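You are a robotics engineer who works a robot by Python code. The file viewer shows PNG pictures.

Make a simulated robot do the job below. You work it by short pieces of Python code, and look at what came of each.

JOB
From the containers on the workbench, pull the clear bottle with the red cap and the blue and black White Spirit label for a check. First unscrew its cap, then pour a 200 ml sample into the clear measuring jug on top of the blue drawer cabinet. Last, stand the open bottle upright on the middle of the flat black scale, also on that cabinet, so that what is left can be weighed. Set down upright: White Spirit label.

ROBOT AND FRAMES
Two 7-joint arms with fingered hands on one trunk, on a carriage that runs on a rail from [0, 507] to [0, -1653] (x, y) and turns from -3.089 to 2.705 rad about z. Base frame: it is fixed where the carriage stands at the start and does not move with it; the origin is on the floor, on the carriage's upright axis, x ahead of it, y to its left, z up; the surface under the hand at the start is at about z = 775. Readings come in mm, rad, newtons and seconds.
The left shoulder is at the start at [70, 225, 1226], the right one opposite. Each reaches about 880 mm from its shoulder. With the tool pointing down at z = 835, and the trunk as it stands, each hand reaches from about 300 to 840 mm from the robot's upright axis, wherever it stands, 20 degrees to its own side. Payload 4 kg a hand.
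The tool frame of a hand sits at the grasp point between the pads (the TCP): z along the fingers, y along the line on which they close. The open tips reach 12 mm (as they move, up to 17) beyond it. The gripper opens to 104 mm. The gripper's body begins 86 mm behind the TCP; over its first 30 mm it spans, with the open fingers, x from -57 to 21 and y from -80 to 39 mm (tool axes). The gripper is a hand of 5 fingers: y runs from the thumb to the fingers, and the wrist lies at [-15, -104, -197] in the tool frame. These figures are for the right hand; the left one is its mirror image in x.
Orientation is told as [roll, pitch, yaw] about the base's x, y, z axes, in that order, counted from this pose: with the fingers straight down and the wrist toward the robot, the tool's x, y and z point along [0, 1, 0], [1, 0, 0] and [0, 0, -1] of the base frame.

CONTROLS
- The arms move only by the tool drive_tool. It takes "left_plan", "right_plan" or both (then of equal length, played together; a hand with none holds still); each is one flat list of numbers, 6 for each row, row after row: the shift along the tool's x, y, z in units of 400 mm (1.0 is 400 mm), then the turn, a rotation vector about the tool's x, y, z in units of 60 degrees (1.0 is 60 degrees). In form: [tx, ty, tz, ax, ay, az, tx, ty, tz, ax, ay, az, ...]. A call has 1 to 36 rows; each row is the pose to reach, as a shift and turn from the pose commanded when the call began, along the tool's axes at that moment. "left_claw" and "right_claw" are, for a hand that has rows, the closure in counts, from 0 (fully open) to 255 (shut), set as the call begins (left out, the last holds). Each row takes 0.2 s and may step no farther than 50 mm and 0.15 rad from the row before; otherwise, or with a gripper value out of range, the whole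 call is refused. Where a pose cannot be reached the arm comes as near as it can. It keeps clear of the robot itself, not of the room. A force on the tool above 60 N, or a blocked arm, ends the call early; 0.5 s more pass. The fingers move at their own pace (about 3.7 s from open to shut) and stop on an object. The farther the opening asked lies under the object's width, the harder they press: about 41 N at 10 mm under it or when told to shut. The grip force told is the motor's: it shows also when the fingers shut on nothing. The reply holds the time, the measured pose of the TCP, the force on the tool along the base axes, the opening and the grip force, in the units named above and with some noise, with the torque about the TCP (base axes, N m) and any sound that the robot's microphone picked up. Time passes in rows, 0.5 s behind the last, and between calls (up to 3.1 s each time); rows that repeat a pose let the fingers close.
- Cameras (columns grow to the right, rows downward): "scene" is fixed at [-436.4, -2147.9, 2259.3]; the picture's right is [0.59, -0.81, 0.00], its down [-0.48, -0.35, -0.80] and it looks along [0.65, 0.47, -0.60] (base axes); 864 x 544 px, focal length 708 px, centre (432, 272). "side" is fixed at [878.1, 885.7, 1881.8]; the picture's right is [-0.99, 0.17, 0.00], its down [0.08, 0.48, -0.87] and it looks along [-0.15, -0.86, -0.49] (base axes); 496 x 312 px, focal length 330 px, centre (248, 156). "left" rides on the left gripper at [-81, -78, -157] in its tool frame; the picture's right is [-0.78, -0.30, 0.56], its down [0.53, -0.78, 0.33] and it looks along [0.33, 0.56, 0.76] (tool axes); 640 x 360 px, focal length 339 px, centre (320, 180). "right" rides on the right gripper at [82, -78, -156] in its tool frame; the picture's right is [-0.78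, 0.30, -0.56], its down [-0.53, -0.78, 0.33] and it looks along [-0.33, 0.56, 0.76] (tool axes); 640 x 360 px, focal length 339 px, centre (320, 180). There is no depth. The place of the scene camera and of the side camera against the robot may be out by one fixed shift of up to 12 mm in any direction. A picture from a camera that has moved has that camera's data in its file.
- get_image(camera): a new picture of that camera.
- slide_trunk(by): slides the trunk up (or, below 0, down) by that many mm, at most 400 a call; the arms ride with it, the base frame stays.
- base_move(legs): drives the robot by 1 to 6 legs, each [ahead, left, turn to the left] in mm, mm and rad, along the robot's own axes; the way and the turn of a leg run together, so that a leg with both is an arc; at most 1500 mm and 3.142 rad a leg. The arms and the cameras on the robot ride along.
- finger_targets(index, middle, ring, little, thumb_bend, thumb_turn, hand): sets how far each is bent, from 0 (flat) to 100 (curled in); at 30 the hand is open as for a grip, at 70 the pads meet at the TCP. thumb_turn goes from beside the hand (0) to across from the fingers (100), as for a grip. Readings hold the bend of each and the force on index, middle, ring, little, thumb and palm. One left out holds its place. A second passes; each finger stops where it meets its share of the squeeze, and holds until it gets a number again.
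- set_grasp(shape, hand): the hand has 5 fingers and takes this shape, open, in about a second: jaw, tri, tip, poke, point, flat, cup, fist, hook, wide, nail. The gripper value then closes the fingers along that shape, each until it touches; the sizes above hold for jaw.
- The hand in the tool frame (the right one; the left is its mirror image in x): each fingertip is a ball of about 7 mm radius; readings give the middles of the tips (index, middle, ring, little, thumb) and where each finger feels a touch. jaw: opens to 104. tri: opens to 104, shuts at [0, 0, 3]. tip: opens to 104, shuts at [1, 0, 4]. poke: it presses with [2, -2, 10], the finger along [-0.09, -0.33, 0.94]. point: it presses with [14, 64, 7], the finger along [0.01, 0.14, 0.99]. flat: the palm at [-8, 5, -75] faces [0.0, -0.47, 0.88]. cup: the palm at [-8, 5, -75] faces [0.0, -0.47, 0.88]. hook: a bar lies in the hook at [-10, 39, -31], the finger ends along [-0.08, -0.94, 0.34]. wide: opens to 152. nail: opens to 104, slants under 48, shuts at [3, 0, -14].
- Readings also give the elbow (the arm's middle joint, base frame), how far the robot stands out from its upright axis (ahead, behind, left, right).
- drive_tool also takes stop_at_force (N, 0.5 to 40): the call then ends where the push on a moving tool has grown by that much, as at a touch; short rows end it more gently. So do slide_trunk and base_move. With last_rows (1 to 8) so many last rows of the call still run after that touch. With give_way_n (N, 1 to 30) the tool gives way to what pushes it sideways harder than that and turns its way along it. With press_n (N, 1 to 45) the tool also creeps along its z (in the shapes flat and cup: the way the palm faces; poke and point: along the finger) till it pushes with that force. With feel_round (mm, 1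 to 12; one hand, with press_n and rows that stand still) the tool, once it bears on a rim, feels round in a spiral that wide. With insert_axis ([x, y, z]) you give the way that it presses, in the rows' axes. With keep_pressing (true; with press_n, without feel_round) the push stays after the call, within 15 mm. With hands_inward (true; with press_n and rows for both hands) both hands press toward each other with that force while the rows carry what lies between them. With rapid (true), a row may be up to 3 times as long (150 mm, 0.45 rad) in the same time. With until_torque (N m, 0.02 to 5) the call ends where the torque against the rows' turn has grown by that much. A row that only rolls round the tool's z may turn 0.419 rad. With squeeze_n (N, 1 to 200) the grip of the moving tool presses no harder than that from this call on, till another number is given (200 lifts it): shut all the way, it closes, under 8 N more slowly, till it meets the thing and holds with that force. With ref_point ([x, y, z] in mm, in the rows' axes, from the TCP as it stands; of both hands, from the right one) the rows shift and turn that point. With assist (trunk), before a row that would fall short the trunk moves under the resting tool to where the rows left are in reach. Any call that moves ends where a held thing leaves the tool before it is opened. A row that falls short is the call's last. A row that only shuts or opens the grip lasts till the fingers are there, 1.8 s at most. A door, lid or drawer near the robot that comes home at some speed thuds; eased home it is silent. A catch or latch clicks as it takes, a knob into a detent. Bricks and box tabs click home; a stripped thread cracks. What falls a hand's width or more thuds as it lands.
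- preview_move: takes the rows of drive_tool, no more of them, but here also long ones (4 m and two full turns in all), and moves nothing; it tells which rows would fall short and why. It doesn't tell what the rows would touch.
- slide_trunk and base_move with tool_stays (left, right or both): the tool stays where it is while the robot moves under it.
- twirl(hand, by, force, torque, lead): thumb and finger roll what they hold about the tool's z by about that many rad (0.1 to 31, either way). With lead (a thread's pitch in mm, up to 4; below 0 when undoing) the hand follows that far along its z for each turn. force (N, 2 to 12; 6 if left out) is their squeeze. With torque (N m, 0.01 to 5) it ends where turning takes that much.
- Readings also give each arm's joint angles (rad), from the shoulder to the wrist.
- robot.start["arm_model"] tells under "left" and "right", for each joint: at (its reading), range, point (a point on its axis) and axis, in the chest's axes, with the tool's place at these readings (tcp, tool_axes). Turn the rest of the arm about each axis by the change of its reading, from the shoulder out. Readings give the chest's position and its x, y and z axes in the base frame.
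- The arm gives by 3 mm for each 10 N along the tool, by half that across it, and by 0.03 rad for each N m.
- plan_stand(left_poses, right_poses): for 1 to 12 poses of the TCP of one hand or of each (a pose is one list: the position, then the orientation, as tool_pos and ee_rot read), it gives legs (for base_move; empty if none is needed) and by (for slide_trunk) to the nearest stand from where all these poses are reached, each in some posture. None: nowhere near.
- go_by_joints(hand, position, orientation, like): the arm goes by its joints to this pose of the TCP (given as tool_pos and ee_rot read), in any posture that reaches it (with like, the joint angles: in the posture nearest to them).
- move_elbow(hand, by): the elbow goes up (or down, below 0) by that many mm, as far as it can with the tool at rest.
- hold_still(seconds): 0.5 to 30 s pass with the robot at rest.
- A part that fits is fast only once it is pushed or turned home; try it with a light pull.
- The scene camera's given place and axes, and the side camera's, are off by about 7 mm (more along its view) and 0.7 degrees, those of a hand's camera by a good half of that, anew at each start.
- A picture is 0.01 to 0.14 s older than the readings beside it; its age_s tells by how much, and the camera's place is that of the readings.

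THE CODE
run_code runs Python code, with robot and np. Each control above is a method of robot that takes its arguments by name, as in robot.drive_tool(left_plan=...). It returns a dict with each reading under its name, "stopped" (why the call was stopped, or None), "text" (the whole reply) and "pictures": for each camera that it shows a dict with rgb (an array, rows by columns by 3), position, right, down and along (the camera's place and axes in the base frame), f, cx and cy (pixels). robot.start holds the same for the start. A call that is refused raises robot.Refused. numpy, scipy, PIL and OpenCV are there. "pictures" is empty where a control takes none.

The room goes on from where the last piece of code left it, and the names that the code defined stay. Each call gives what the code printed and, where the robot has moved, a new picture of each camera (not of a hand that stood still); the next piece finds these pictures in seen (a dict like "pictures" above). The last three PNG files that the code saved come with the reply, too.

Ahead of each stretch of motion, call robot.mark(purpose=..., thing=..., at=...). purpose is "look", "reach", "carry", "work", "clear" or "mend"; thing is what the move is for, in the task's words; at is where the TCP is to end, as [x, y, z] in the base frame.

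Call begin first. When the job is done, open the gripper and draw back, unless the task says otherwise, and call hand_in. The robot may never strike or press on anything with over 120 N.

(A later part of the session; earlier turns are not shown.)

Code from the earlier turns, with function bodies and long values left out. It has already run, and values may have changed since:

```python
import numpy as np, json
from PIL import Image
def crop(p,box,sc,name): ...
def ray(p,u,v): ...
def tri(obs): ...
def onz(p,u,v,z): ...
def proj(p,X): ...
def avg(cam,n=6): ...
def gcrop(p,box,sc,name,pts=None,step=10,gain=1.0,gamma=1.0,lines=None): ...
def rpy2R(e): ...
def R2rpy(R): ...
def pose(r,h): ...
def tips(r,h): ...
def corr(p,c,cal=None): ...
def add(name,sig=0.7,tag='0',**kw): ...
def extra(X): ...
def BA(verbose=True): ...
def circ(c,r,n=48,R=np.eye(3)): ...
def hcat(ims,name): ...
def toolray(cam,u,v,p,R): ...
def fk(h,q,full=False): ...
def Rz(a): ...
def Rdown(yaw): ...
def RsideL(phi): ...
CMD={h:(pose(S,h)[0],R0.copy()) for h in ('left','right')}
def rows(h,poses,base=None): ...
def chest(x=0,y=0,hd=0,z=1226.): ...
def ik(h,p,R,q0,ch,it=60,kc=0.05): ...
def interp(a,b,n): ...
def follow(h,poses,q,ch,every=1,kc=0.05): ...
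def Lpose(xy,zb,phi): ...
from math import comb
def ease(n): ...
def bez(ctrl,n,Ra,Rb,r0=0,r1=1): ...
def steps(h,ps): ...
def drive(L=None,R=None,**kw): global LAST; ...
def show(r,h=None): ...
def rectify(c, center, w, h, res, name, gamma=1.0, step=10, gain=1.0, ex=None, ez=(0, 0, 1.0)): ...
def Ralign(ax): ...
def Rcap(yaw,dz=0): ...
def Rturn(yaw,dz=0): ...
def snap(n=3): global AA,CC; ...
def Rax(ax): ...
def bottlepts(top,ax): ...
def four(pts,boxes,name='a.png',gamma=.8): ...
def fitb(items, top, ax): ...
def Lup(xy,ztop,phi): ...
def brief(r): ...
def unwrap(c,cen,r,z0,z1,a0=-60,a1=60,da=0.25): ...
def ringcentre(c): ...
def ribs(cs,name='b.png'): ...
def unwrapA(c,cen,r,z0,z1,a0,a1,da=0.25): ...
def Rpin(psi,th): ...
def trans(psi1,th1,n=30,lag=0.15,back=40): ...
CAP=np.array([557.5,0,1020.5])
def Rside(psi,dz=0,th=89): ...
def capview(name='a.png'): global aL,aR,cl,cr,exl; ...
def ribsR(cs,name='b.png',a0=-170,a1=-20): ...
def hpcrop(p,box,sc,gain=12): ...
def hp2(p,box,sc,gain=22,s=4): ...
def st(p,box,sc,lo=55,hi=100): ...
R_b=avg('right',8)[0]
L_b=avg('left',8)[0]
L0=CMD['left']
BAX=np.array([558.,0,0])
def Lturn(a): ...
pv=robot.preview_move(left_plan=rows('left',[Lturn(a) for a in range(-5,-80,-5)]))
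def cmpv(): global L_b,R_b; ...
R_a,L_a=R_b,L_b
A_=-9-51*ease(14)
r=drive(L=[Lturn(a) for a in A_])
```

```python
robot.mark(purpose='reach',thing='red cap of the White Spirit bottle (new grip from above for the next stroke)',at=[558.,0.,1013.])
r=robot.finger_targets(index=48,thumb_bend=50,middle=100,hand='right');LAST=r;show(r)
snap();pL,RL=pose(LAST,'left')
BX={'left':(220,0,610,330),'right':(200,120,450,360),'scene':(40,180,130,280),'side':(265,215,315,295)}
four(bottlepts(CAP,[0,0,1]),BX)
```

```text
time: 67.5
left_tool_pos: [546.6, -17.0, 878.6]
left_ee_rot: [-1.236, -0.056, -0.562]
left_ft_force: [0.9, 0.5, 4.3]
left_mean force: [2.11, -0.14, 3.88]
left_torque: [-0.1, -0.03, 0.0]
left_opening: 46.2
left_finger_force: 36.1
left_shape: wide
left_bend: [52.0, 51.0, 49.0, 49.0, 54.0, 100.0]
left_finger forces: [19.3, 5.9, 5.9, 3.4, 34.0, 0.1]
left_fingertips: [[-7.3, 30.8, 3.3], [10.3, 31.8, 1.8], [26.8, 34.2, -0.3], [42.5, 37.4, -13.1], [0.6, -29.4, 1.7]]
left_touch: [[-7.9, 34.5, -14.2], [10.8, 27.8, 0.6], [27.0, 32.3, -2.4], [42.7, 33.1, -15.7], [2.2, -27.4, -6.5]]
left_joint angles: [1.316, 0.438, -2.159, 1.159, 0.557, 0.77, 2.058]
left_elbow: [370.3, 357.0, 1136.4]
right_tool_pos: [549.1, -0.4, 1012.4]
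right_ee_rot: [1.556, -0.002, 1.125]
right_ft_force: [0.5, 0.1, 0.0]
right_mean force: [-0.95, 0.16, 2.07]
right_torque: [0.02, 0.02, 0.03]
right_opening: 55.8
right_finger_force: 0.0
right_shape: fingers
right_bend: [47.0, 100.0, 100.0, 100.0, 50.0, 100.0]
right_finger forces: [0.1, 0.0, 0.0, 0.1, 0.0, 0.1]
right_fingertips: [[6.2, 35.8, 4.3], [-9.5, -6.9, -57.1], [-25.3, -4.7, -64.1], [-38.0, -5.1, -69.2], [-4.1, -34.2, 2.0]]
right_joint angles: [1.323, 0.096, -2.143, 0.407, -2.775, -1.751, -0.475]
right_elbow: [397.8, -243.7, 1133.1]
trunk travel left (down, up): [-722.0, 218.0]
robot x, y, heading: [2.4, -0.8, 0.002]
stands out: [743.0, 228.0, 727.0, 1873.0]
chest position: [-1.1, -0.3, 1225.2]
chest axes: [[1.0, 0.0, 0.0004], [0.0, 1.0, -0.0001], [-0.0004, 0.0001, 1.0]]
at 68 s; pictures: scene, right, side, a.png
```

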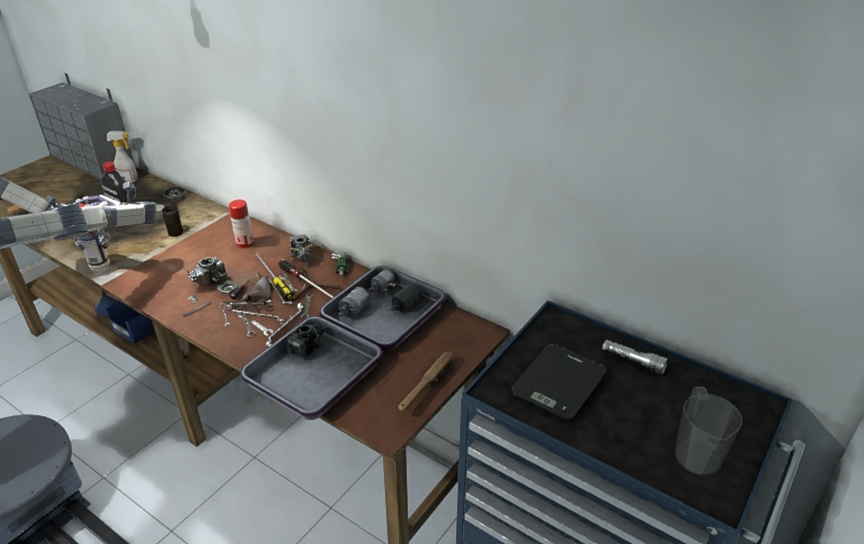

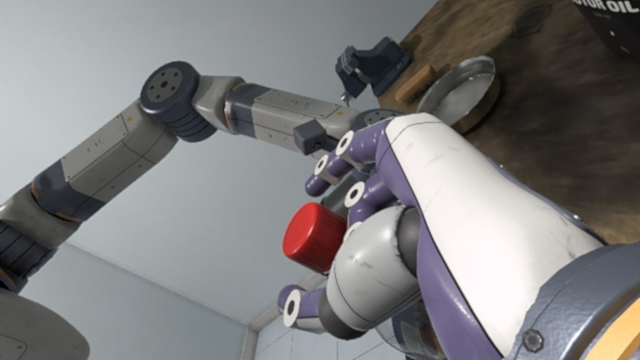

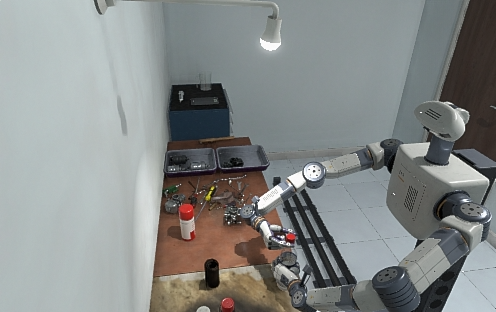

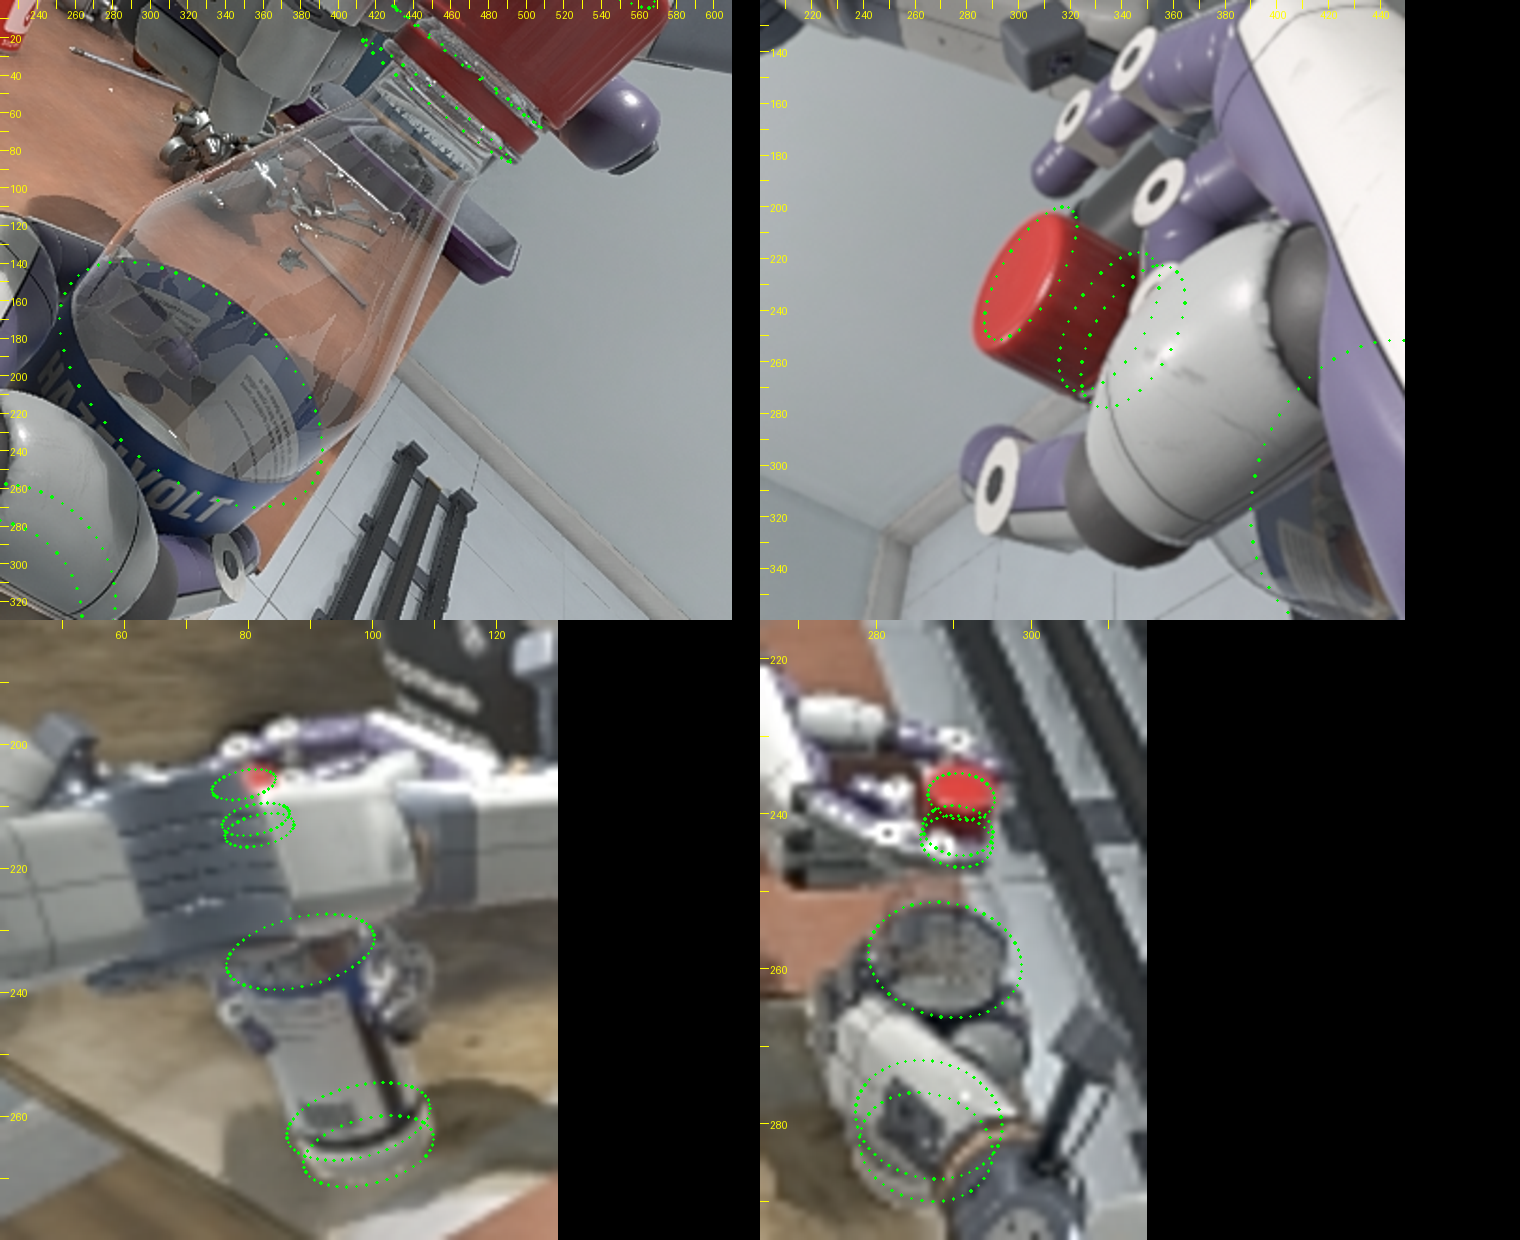

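```python
def trap(n,a=0.2):
    t=np.linspace(0,1,2001);v=np.minimum(1,np.minimum(t,1-t)/a);v=np.sin(v*np.pi/2);s=np.cumsum(v);s/=s[-1]
    return np.interp(np.arange(1,n+1)/n,t,s)
def sm(x): x=np.clip(x,0,1);return x*x*(3-2*x)
CAP=np.array([555.8,-0.5,1021.2]);CM=CAP-[0,0,11]
p0,R0_=CMD['right'];e0=R0_.T@(CM-p0);print(e0)
Rr=[]
for s in trap(34,0.15):
    psi=64.5+(-110-64.5)*s;x=np.clip((s-0.03)/0.75,0,1);th=89*(1-(0.5*x+0.5*sm(x)));R=Rpin(psi,th)
    e=e0+(np.array([0,0,32.])-e0)*sm((s-0.01)/0.35)
    Rr.append((CM-R@e,R))
L=[CMD['left']]*len(Rr)
pv=robot.preview_move(right_plan=rows('right',Rr));print(pv['text'].split('\n')[0],steps('right',Rr))
if pv['text'].startswith('every') and steps('right',Rr)[1]<0.15:
    r=drive(L=L,R=Rr,squeeze_n=20)
    if not r['stopped']:
        r=robot.set_grasp(shape='tri',hand='right');LAST=r
    show(r)
    snap();pL,RL=pose(LAST,'left')
    BX={'left':(220,0,610,330),'right':(170,190,350,340),'scene':(40,180,130,280),'side':(265,215,315,295)}
    four(bottlepts(CAP,[0,0,1]),BX)
```

```text
[-0.66126402  3.33346373 -4.77470833]
every row is in reach (np.float64(5.2), 0.132)
left err [ 1.5 -0.1  3. ] [ 0.04 -0.08  0.21]
right err [-1.6  0.8  0.4] [ 0.05 -0.02  0.05]
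time: 75.5
left_tool_pos: [546.7, -17.3, 878.9]
left_ee_rot: [-1.237, -0.06, -0.562]
left_ft_force: [1.4, -1.1, 3.6]
left_torque: [-0.15, -0.11, 0.0]
left_opening: 49.8
left_finger_force: 19.7
left_shape: wide
left_bend: [51.0, 51.0, 49.0, 49.0, 51.0, 100.0]
left_finger forces: [12.0, 2.1, 5.2, 2.0, 18.4, 0.1]
left_fingertips: [[-7.1, 31.4, 4.0], [10.4, 31.8, 3.7], [26.8, 34.2, -0.3], [42.5, 37.4, -13.1], [-0.8, -31.0, 2.4]]
left_touch: [[-8.2, 35.0, -14.8], [11.2, 28.2, 0.6], [28.9, 32.1, -3.3], [42.8, 31.6, -15.8], [-0.6, -30.6, -8.3]]
left_joint angles: [1.307, 0.438, -2.152, 1.15, 0.552, 0.773, 2.056]
left_elbow: [370.6, 357.2, 1134.9]
right_tool_pos: [554.3, 0.1, 1042.6]
right_ee_rot: [0.0, 0.003, -1.919]
right_ft_force: [0.5, -0.3, -0.2]
right_torque: [0.0, -0.02, -0.05]
right_opening: 94.0
right_finger_force: 0.1
right_shape: tri
right_bend: [33.0, 37.0, 96.0, 97.0, 34.0, 98.0]
right_finger forces: [0.0, 0.0, 0.0, 0.0, 0.0, 0.0]
right_fingertips: [[7.2, 52.6, 4.5], [-9.0, 49.1, 4.9], [-25.4, -6.1, -56.6], [-36.3, -7.2, -63.0], [0.1, -58.7, 1.6]]
right_joint angles: [1.784, -0.141, -1.922, 0.967, -1.302, 2.019, -0.208]
right_elbow: [398.2, -160.4, 1290.8]
trunk travel left (down, up): [-722.0, 218.0]
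robot x, y, heading: [2.4, -0.8, 0.002]
stands out: [632.0, 228.0, 727.0, 1873.0]
chest position: [0.7, -0.5, 1227.2]
chest axes: [[1.0, 0.0, 0.0002], [0.0, 1.0, 0.0001], [-0.0002, -0.0001, 1.0]]
at 76 s; pictures: scene, right, left, side, a.png
```

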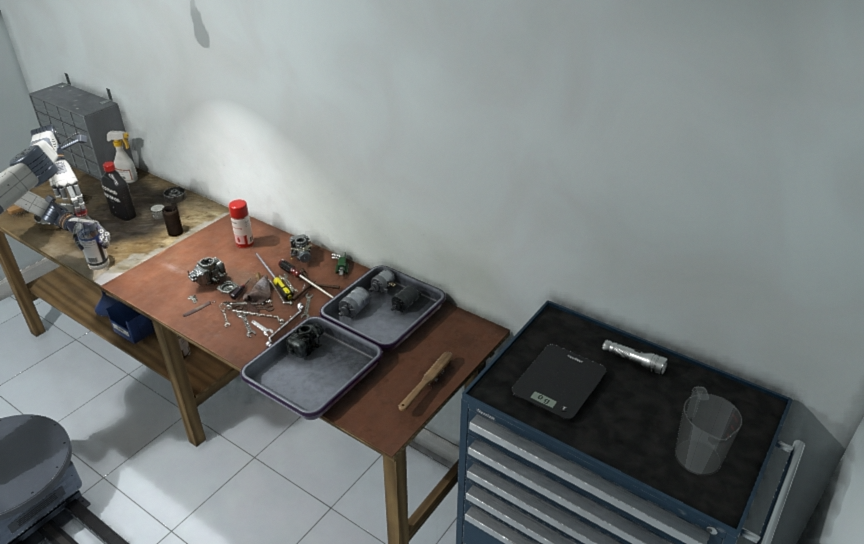

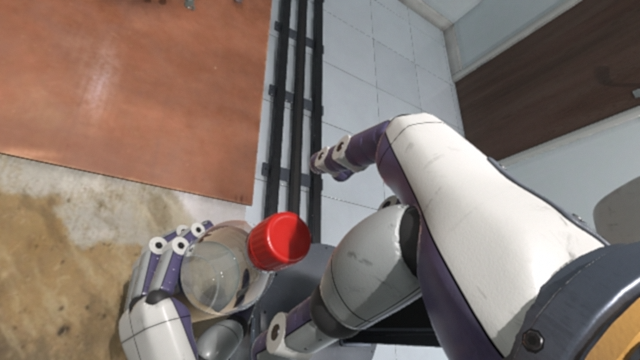

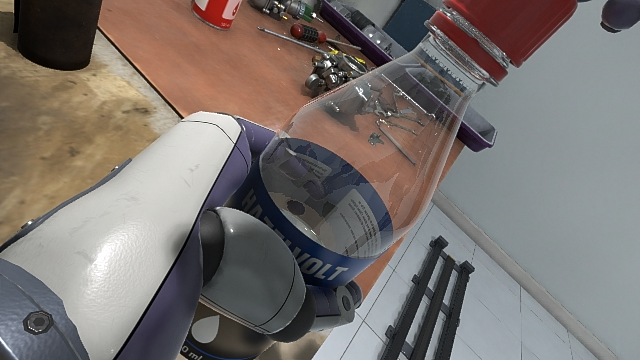

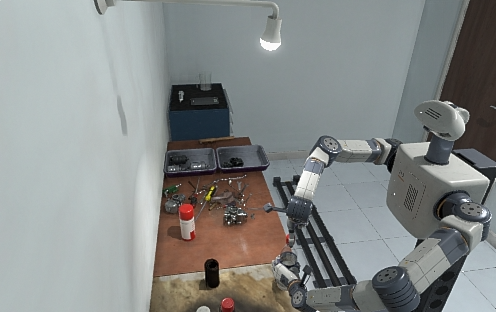

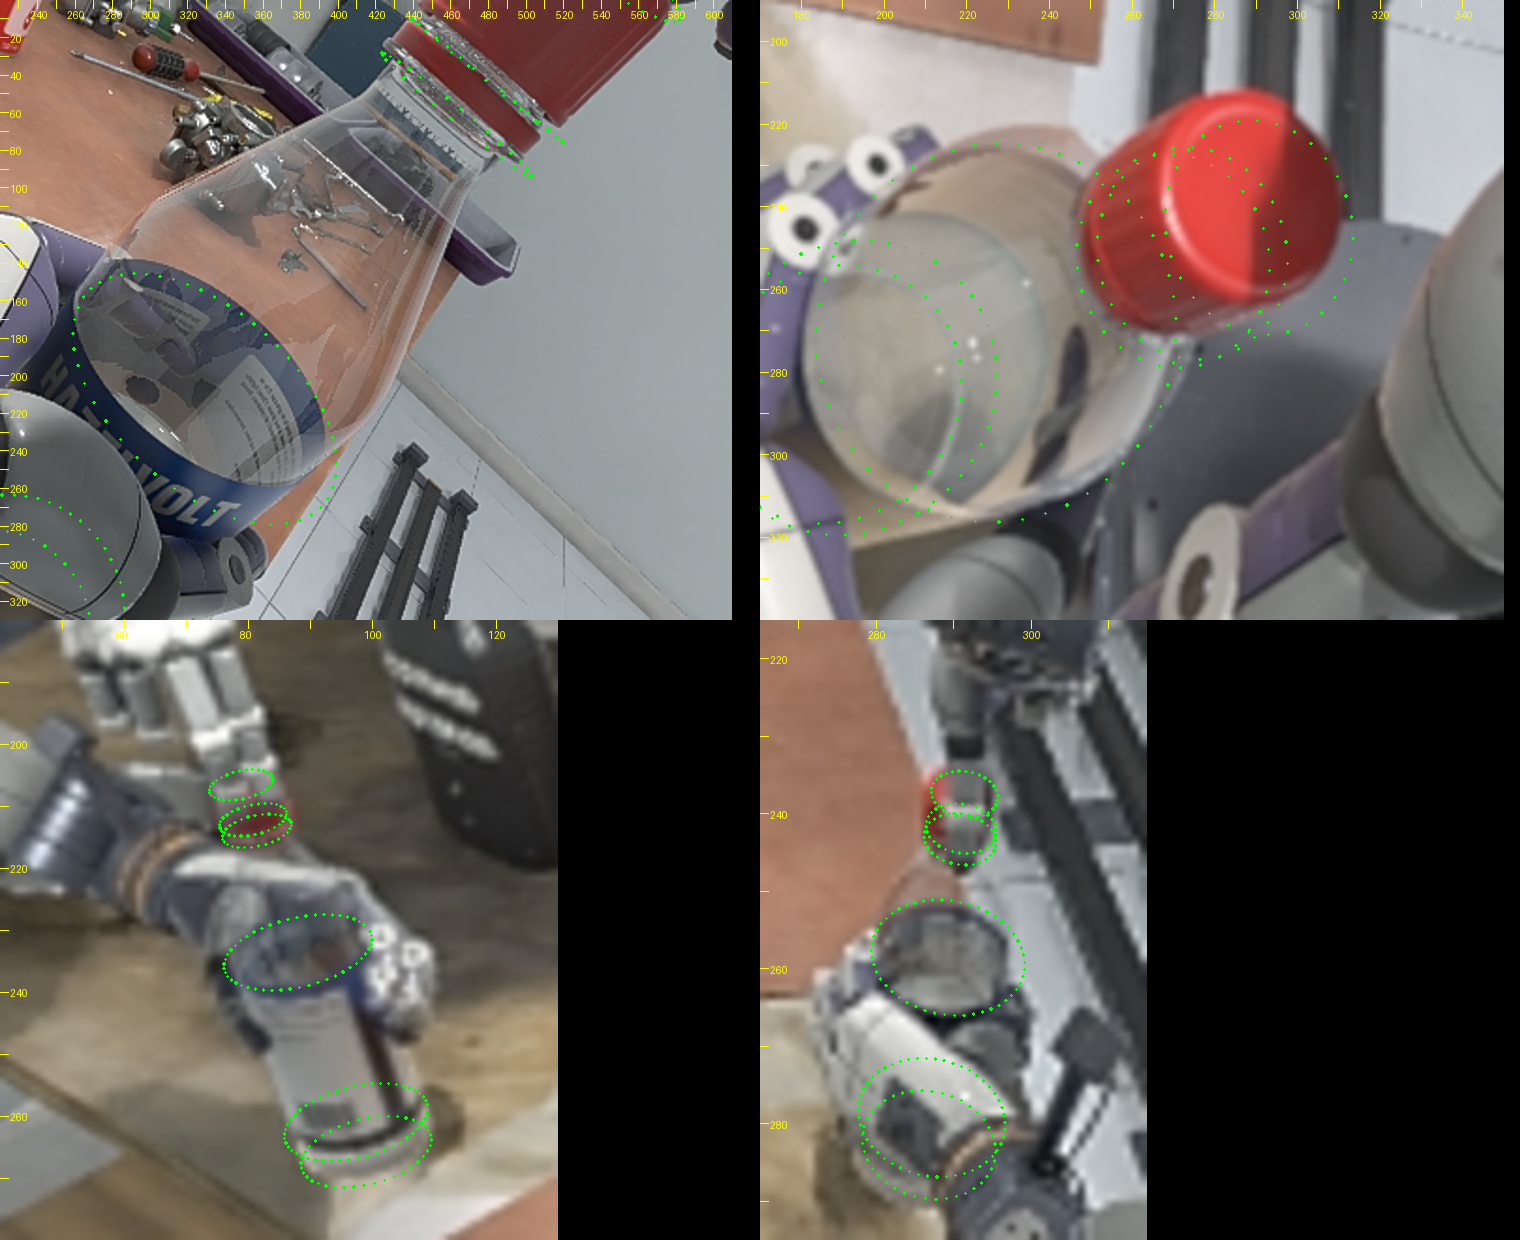

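```python
c=onz(CC['right'],290,237,1021.3);print(c)
CAP=c;CM=CAP-[0,0,11]
ECC=np.zeros(3);AX=np.array([0,0,1.]);PIV=CAP+[0.6,-0.4,-7]
t=Rturn(-110)
Rr=bez([CMD['right'][0],t[0]+[0,0,12],t[0]],6,CMD['right'][1],t[1])+[t]*7
r=drive(R=Rr,right_claw=205,squeeze_n=15);brief(r);capview()
```

```text
[ 557.21236901   -4.90336841 1021.3       ]
right err [-2.1  1.   0.4] [ 0.05 -0.02  0.05]
left_ft_force [1.3, 0.8, 3.5]
left_torque [-0.15, -0.07, 0.0]
left_fingertips [[-7.1, 31.4, 4.0], [9.5, 31.9, 3.7], [26.8, 34.2, -0.3], [42.5, 37.4, -13.1], [-0.6, -31.2, 3.0]]
right_ee_rot [0.0, 0.001, -1.919]
right_ft_force [-0.1, -0.8, -0.2]
right_torque [-0.01, 0.03, 0.01]
right_opening 27.8
right_finger_force 9.8
right_bend [62.0, 62.0, 100.0, 100.0, 56.0, 100.0]
right_finger forces [4.6, 5.0, 0.0, 0.0, 8.7, 0.0]
right_fingertips [[8.3, 17.4, 3.6], [-8.5, 17.9, 4.3], [-24.6, -6.5, -63.7], [-37.1, -6.4, -69.4], [-1.0, -24.4, 2.9]]
right_touch [[6.2, 12.8, 4.1], [-7.0, 14.1, 3.1], None, None, [1.0, -19.3, 3.2]]
[]
at 79 s; pictures: scene, right, side, a.png
```

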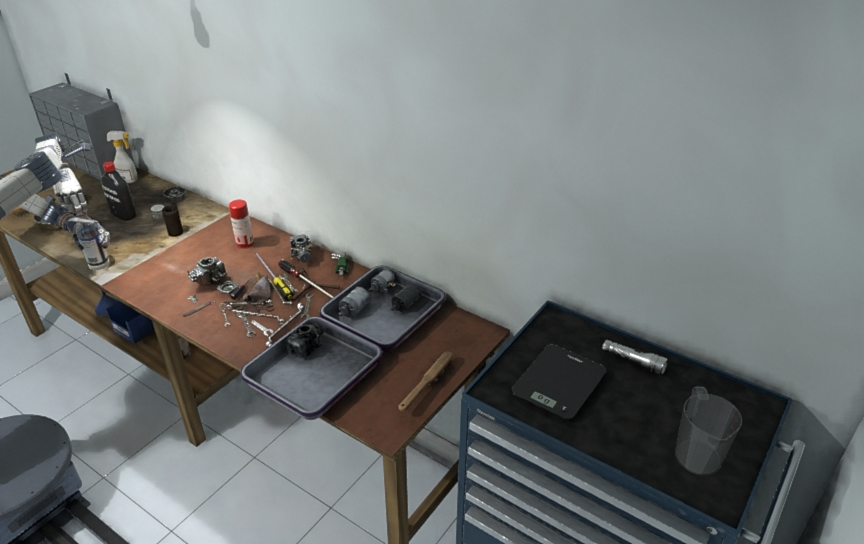

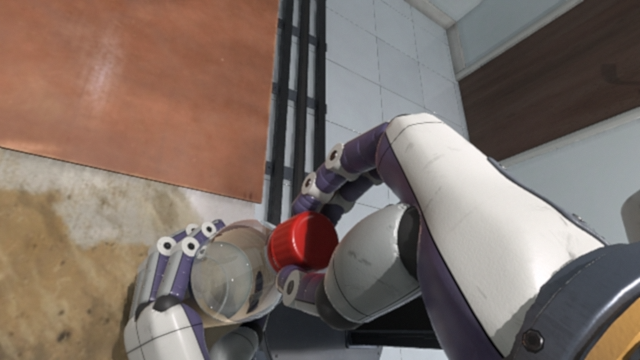

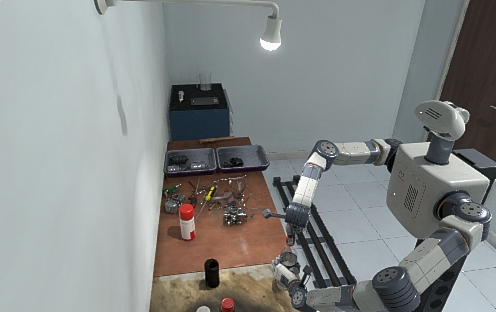

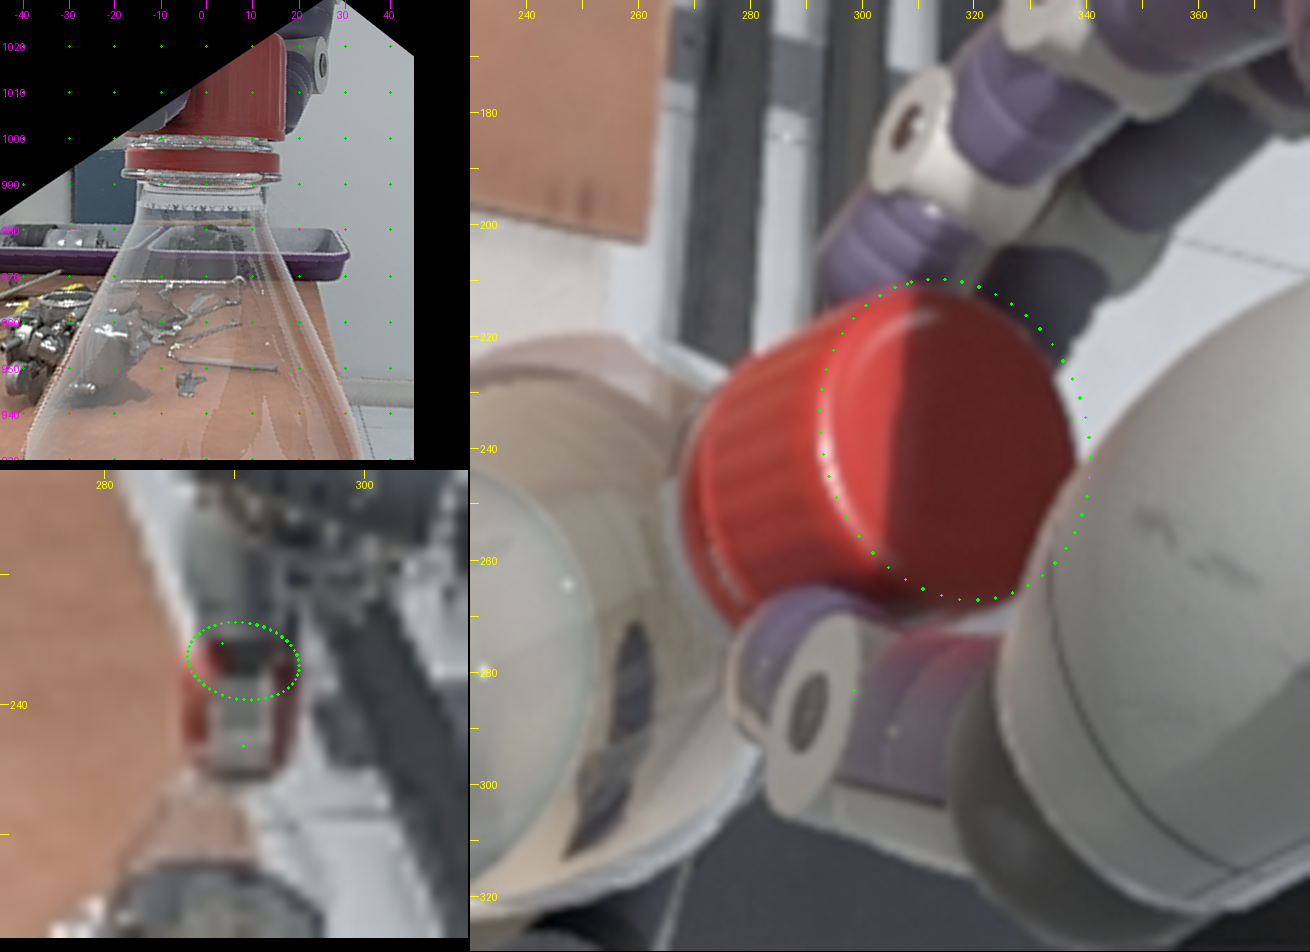

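```python
def stroke(y0=-110,y1=56,n=16,up=2.0):
    ss=trap(n,0.25);return [Rturn(y0+(y1-y0)*s,up*s) for s in ss]
ECC=np.array([0,-1.8,0]);PIV=CMD['right'][0]+CMD['right'][1]@ECC
ps=stroke()
pv=robot.preview_move(right_plan=rows('right',ps));print(pv['text'].split('\n')[0],steps('right',ps))
robot.mark(purpose='work',thing='red cap of the White Spirit bottle (unscrew)',at=[float(v) for v in ps[-1][0]])
if pv['text'].startswith('every'):
    try: r=drive(R=ps)
    except robot.Refused as e:
        print(e);ps=stroke(n=25);r=drive(R=ps)
    brief(r);capview()
```

```text
every row is in reach (np.float64(0.4), 0.221)
right err [-1.9  1.7 -0.9] [ 0.54 -0.02  0.15]
left_ft_force [1.5, -0.1, 4.0]
left_torque [-0.17, -0.06, 0.05]
left_fingertips [[-7.1, 31.4, 4.0], [10.4, 31.8, 3.0], [26.8, 34.2, -0.3], [42.5, 37.4, -13.1], [-0.8, -31.5, 3.2]]
right_ee_rot [0.005, -0.008, 0.98]
right_ft_force [1.0, 0.2, 0.1]
right_torque [0.13, -0.12, -0.06]
right_opening 25.9
right_finger_force 15.1
right_bend [63.0, 63.0, 100.0, 100.0, 56.0, 100.0]
right_finger forces [6.9, 7.5, 0.0, 0.1, 13.7, 0.0]
right_fingertips [[9.0, 16.2, 3.5], [-8.6, 17.5, 2.9], [-25.5, -5.3, -65.1], [-36.8, -6.5, -69.9], [-1.6, -25.4, 3.2]]
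right_touch [[6.6, 11.9, 4.2], [-5.9, 13.7, 2.7], None, None, [-1.0, -19.5, 3.6]]
[]
at 82 s; pictures: scene, right, side, a.png
```

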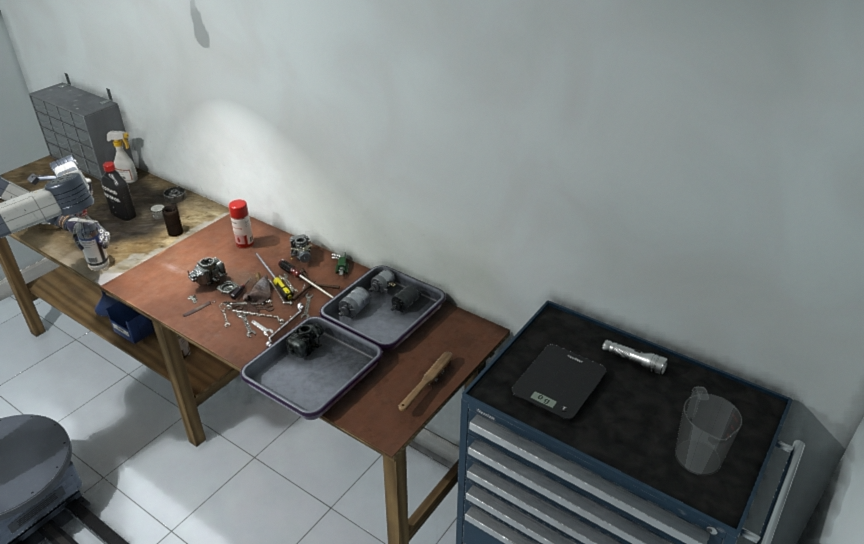

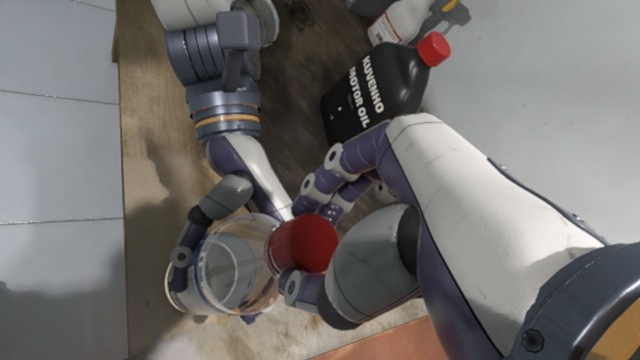

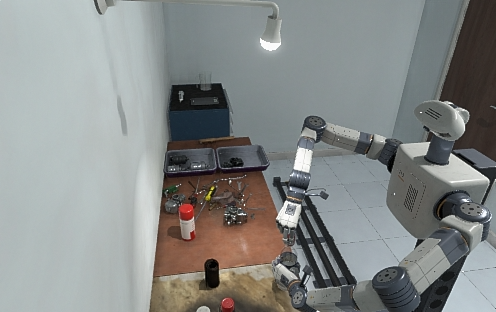

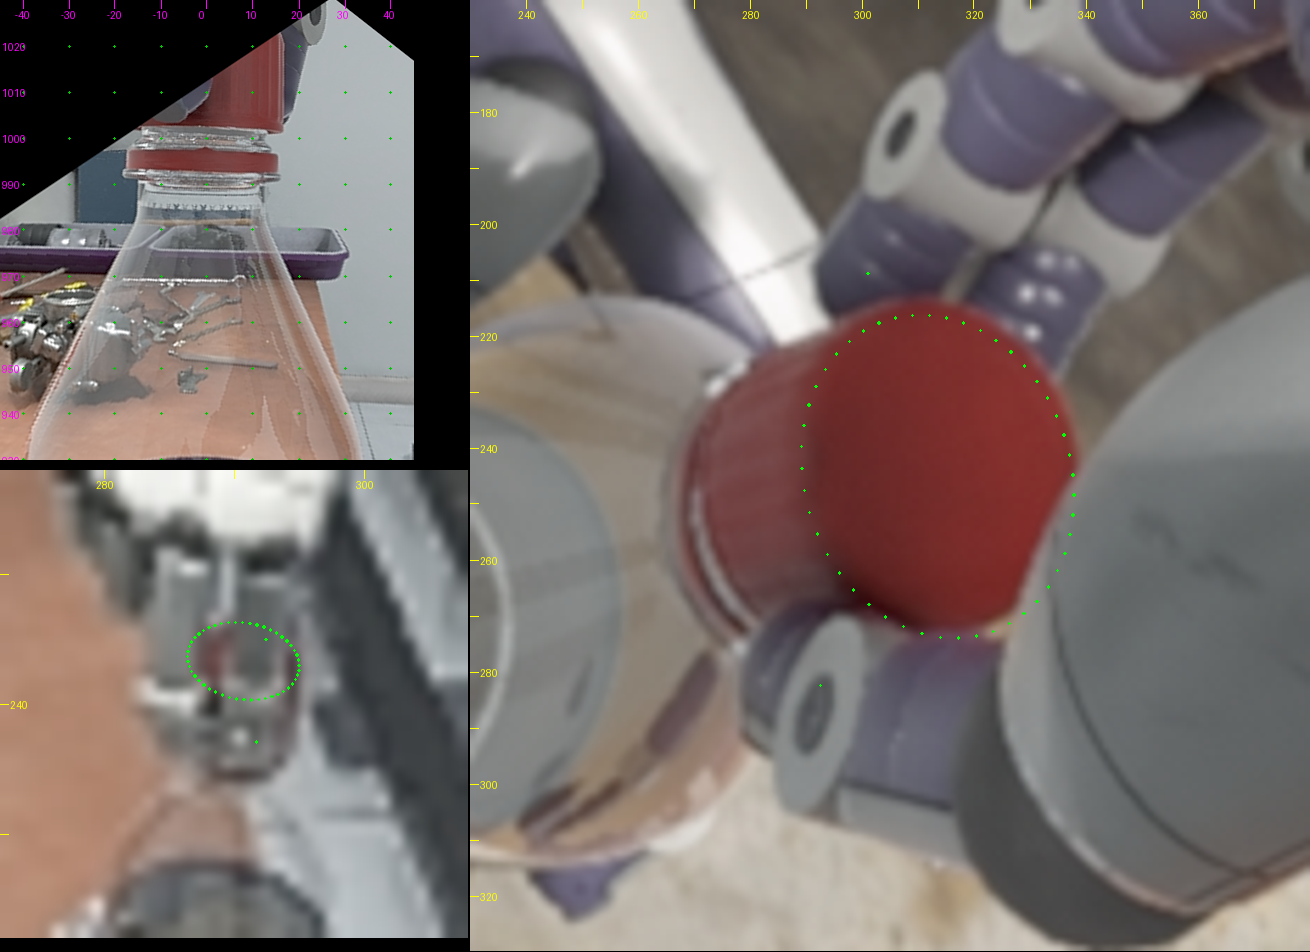

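```python
def cycle(dz,pull=1.5):
    global PIV
    PIV=PIV+[0,0,dz]
    back=[CMD['right']]*2+[Rturn(56-166*s) for s in trap(12,0.25)]
    r=drive(R=back,right_claw=140)
    if r['stopped']: return r
    r=drive(R=[Rturn(-110)]*3,right_claw=205);print(r['right_fingertips'],r['right_finger forces'])
    if r['stopped'] or min(r['right_finger forces'][0],r['right_finger forces'][1],r['right_finger forces'][4])<0.8: print('no grip yet');return r
    ss=trap(15,0.25)
    r=drive(R=[Rturn(-110+166*s,2.0*s+pull*s*s) for s in ss]);return r
r=cycle(2.0);brief(r);capview()
```

```text
right err [-1.7  1.3  0.5] [0.25 0.03 0.11]
right err [-1.6  1.6  0.3] [0.2  0.05 0.16]
[[8.6, 21.9, 3.9], [-9.5, 20.7, 3.4], [-24.9, -6.3, -63.5], [-36.1, -7.2, -69.4], [0.3, -20.9, 3.4]] [5.2, 4.3, 0.0, 0.0, 9.5, 0.1]
right err [ 0.2  1.2 -0.1] [ 0.24  0.05 -0.19]
left_ft_force [1.1, 1.9, 2.9]
left_torque [-0.17, -0.02, 0.03]
left_fingertips [[-6.3, 31.6, 3.4], [10.0, 32.5, 3.3], [26.8, 34.2, -0.3], [42.5, 37.4, -13.1], [-1.3, -31.4, 3.5]]
right_ee_rot [0.003, -0.003, 0.974]
right_ft_force [0.0, -0.6, 0.2]
right_torque [-0.01, 0.02, -0.03]
right_opening 29.1
right_finger_force 15.2
right_bend [60.0, 60.0, 100.0, 100.0, 59.0, 100.0]
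right_finger forces [6.8, 6.0, 0.1, 0.1, 13.4, 0.0]
right_fingertips [[8.6, 21.2, 3.2], [-9.2, 20.1, 3.4], [-24.4, -4.3, -66.1], [-36.7, -5.4, -70.7], [0.3, -20.9, 3.4]]
right_touch [[7.9, 17.0, 2.6], [-7.4, 16.1, 3.2], None, None, [1.1, -16.5, 2.9]]
[]
at 91 s; pictures: scene, right, side, a.png
```

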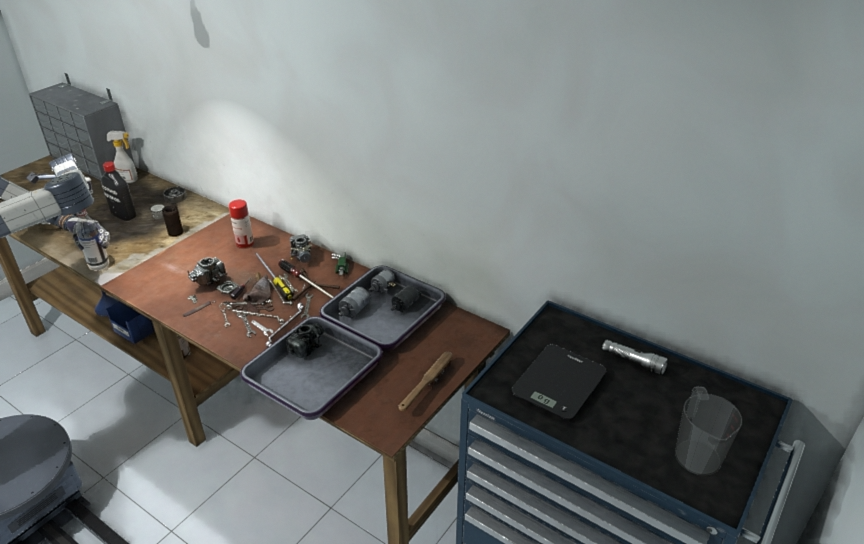

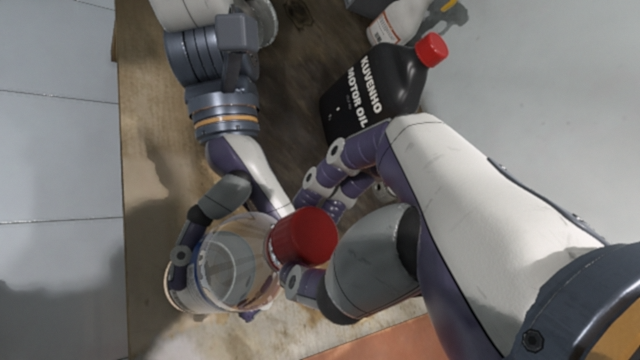

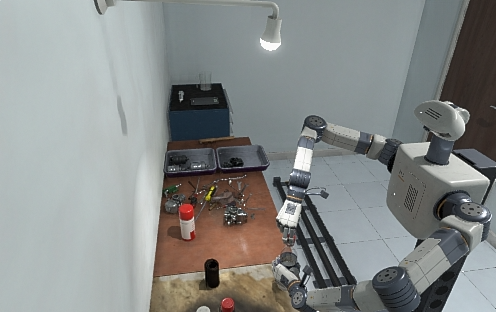

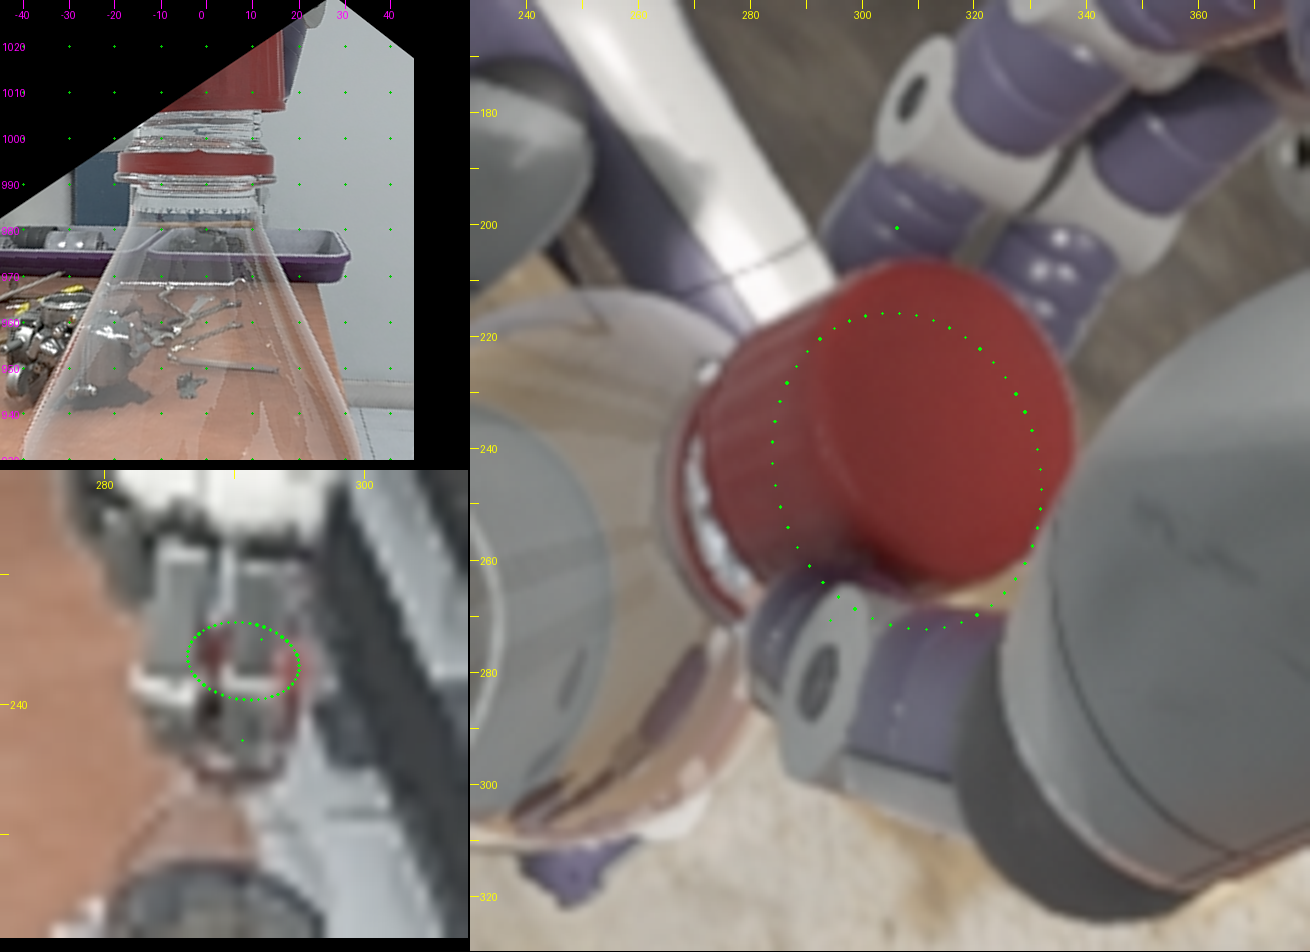

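```python
p0,Ra=CMD['right'];spot=np.array([600,-215,790.]);Rb=Rdown(25)
up=[(p0+[0,0,d],Ra) for d in (2,7,14,22)]
ctrl=[p0+[0,0,22],p0+[0,0,75],spot+[0,0,330],spot+[0,0,70],spot+[0,0,7]];n=20;ps=[]
for i in range(1,n+1):
    t=i/n;s=0.65*(0.5-0.5*np.cos(np.pi*t))+0.35*np.sin(np.pi*t/2)
    ps.append((sum(comb(4,j)*s**j*(1-s)**(4-j)*c for j,c in enumerate(ctrl)),Rdown(56-31*sm(t*1.2))))
ps=up+ps
print([ (round(np.linalg.norm((p-p0)[:2])),round(p[2])) for p,_ in ps])
pv=robot.preview_move(right_plan=rows('right',ps+[(spot,Rb)]));print(pv['text'].split('\n')[0],steps('right',ps))
if pv['text'].startswith('every'):
    robot.mark(purpose='carry',thing='red cap (to the workbench)',at=[float(v) for v in spot])
    r=drive(R=ps);show(r)
```

```text
[(0, 1022), (0, 1027), (0, 1034), (0, 1042), (1, 1048), (6, 1056), (15, 1063), (30, 1069), (49, 1071), (73, 1069), (99, 1061), (125, 1045), (149, 1023), (171, 995), (188, 962), (200, 928), (208, 896), (213, 866), (215, 842), (216, 823), (217, 811), (217, 803), (217, 798), (217, 797)]
every row is in reach (np.float64(36.5), 0.049)
right err [-1.8  0.9 -0.1] [0.31 0.02 0.15]
time: 96.4
left_tool_pos: [546.8, -17.3, 878.4]
left_ee_rot: [-1.236, -0.058, -0.561]
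left_ft_force: [0.9, 0.6, 4.3]
left_torque: [-0.08, -0.06, -0.04]
left_opening: 50.0
left_finger_force: 19.9
left_shape: wide
left_bend: [51.0, 51.0, 49.0, 49.0, 51.0, 100.0]
left_finger forces: [10.9, 2.9, 4.7, 2.0, 18.9, 0.1]
left_fingertips: [[-6.6, 32.9, 4.7], [11.0, 31.7, 4.8], [26.8, 34.2, -0.3], [42.5, 37.4, -13.1], [-1.3, -31.4, 3.5]]
left_touch: [[-8.4, 35.4, -15.5], [11.4, 26.7, 0.9], [27.0, 31.8, -2.5], [42.7, 32.1, -15.7], [-0.5, -30.4, -7.5]]
left_joint angles: [1.309, 0.438, -2.154, 1.154, 0.552, 0.771, 2.058]
left_elbow: [371.5, 354.7, 1134.4]
right_tool_pos: [598.2, -214.1, 796.9]
right_ee_rot: [0.005, -0.002, 0.439]
right_ft_force: [-0.7, 0.3, -0.5]
right_torque: [0.04, 0.04, 0.0]
right_opening: 28.8
right_finger_force: 14.9
right_shape: tri
right_bend: [59.0, 60.0, 100.0, 100.0, 59.0, 100.0]
right_finger forces: [6.8, 6.0, 0.0, 0.0, 12.3, 0.0]
right_fingertips: [[8.9, 21.3, 3.8], [-8.7, 20.7, 2.6], [-24.4, -4.3, -66.1], [-36.7, -5.4, -70.7], [0.3, -20.9, 3.4]]
right_touch: [[6.7, 16.2, 4.1], [-7.2, 16.0, 2.5], -, -, [1.4, -15.5, 2.6]]
right_joint angles: [1.367, 0.801, -1.988, 1.548, -2.257, 0.452, -2.337]
right_elbow: [311.9, -456.5, 1166.8]
right joints allow a turn about the tool's z of: [2.967, -0.175]
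trunk travel left (down, up): [-722.0, 218.0]
robot x, y, heading: [2.4, -0.8, 0.002]
stands out: [659.0, 228.0, 727.0, 1873.0]
chest position: [-0.5, -0.4, 1226.1]
chest axes: [[1.0, 0.0, 0.0003], [0.0, 1.0, 0.0], [-0.0003, 0.0, 1.0]]
at 96 s; pictures: scene, right, side
```

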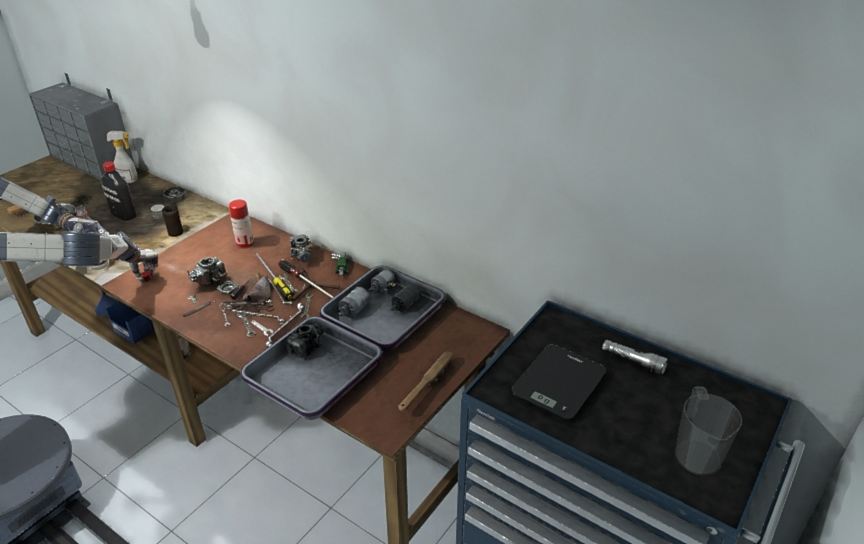

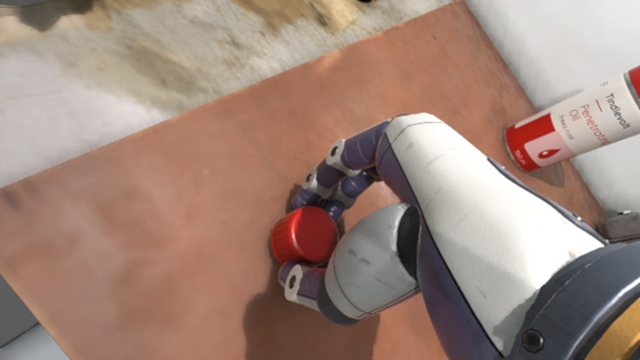

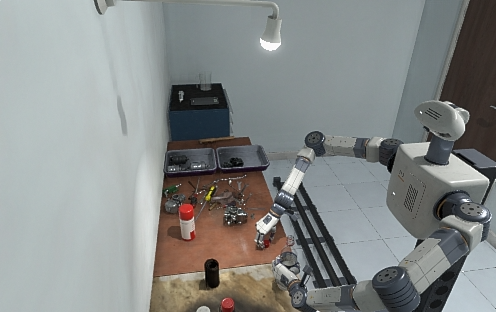

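```python
r=drive(R=[(spot+[0,0,d],Rb) for d in (4,2,0.5,-1,-2.5,-4)],stop_at_force=3);print(r['right_tool_pos'],r['right_ft_force'])
snap();pL,RL=pose(LAST,'left')
rectify(CC['left'],[557,-4,985],80,90,10,'a.png',gamma=.8,step=5)
print(pL,RL.T@(np.array([557.5,-3.5,1020.5])-pL),RL.T@[0,0,1.])
```

```text
right err [-1.5  2.4  6.8] [0.36 0.04 0.04]
STOPPED stopped in row 4 (right hand): the force on the tool changed by as much as was asked; the commanded pose now lies on the row's line, as far along as the tool got
[598.5, -212.6, 792.8] [-0.4, 0.4, 0.8]
[547.4 -16.8 878. ] [-129.04456452   10.03468542  -61.90279038] [-0.9440821   0.05996401 -0.32421183]
at 98 s; pictures: scene, right, side, a.png
```

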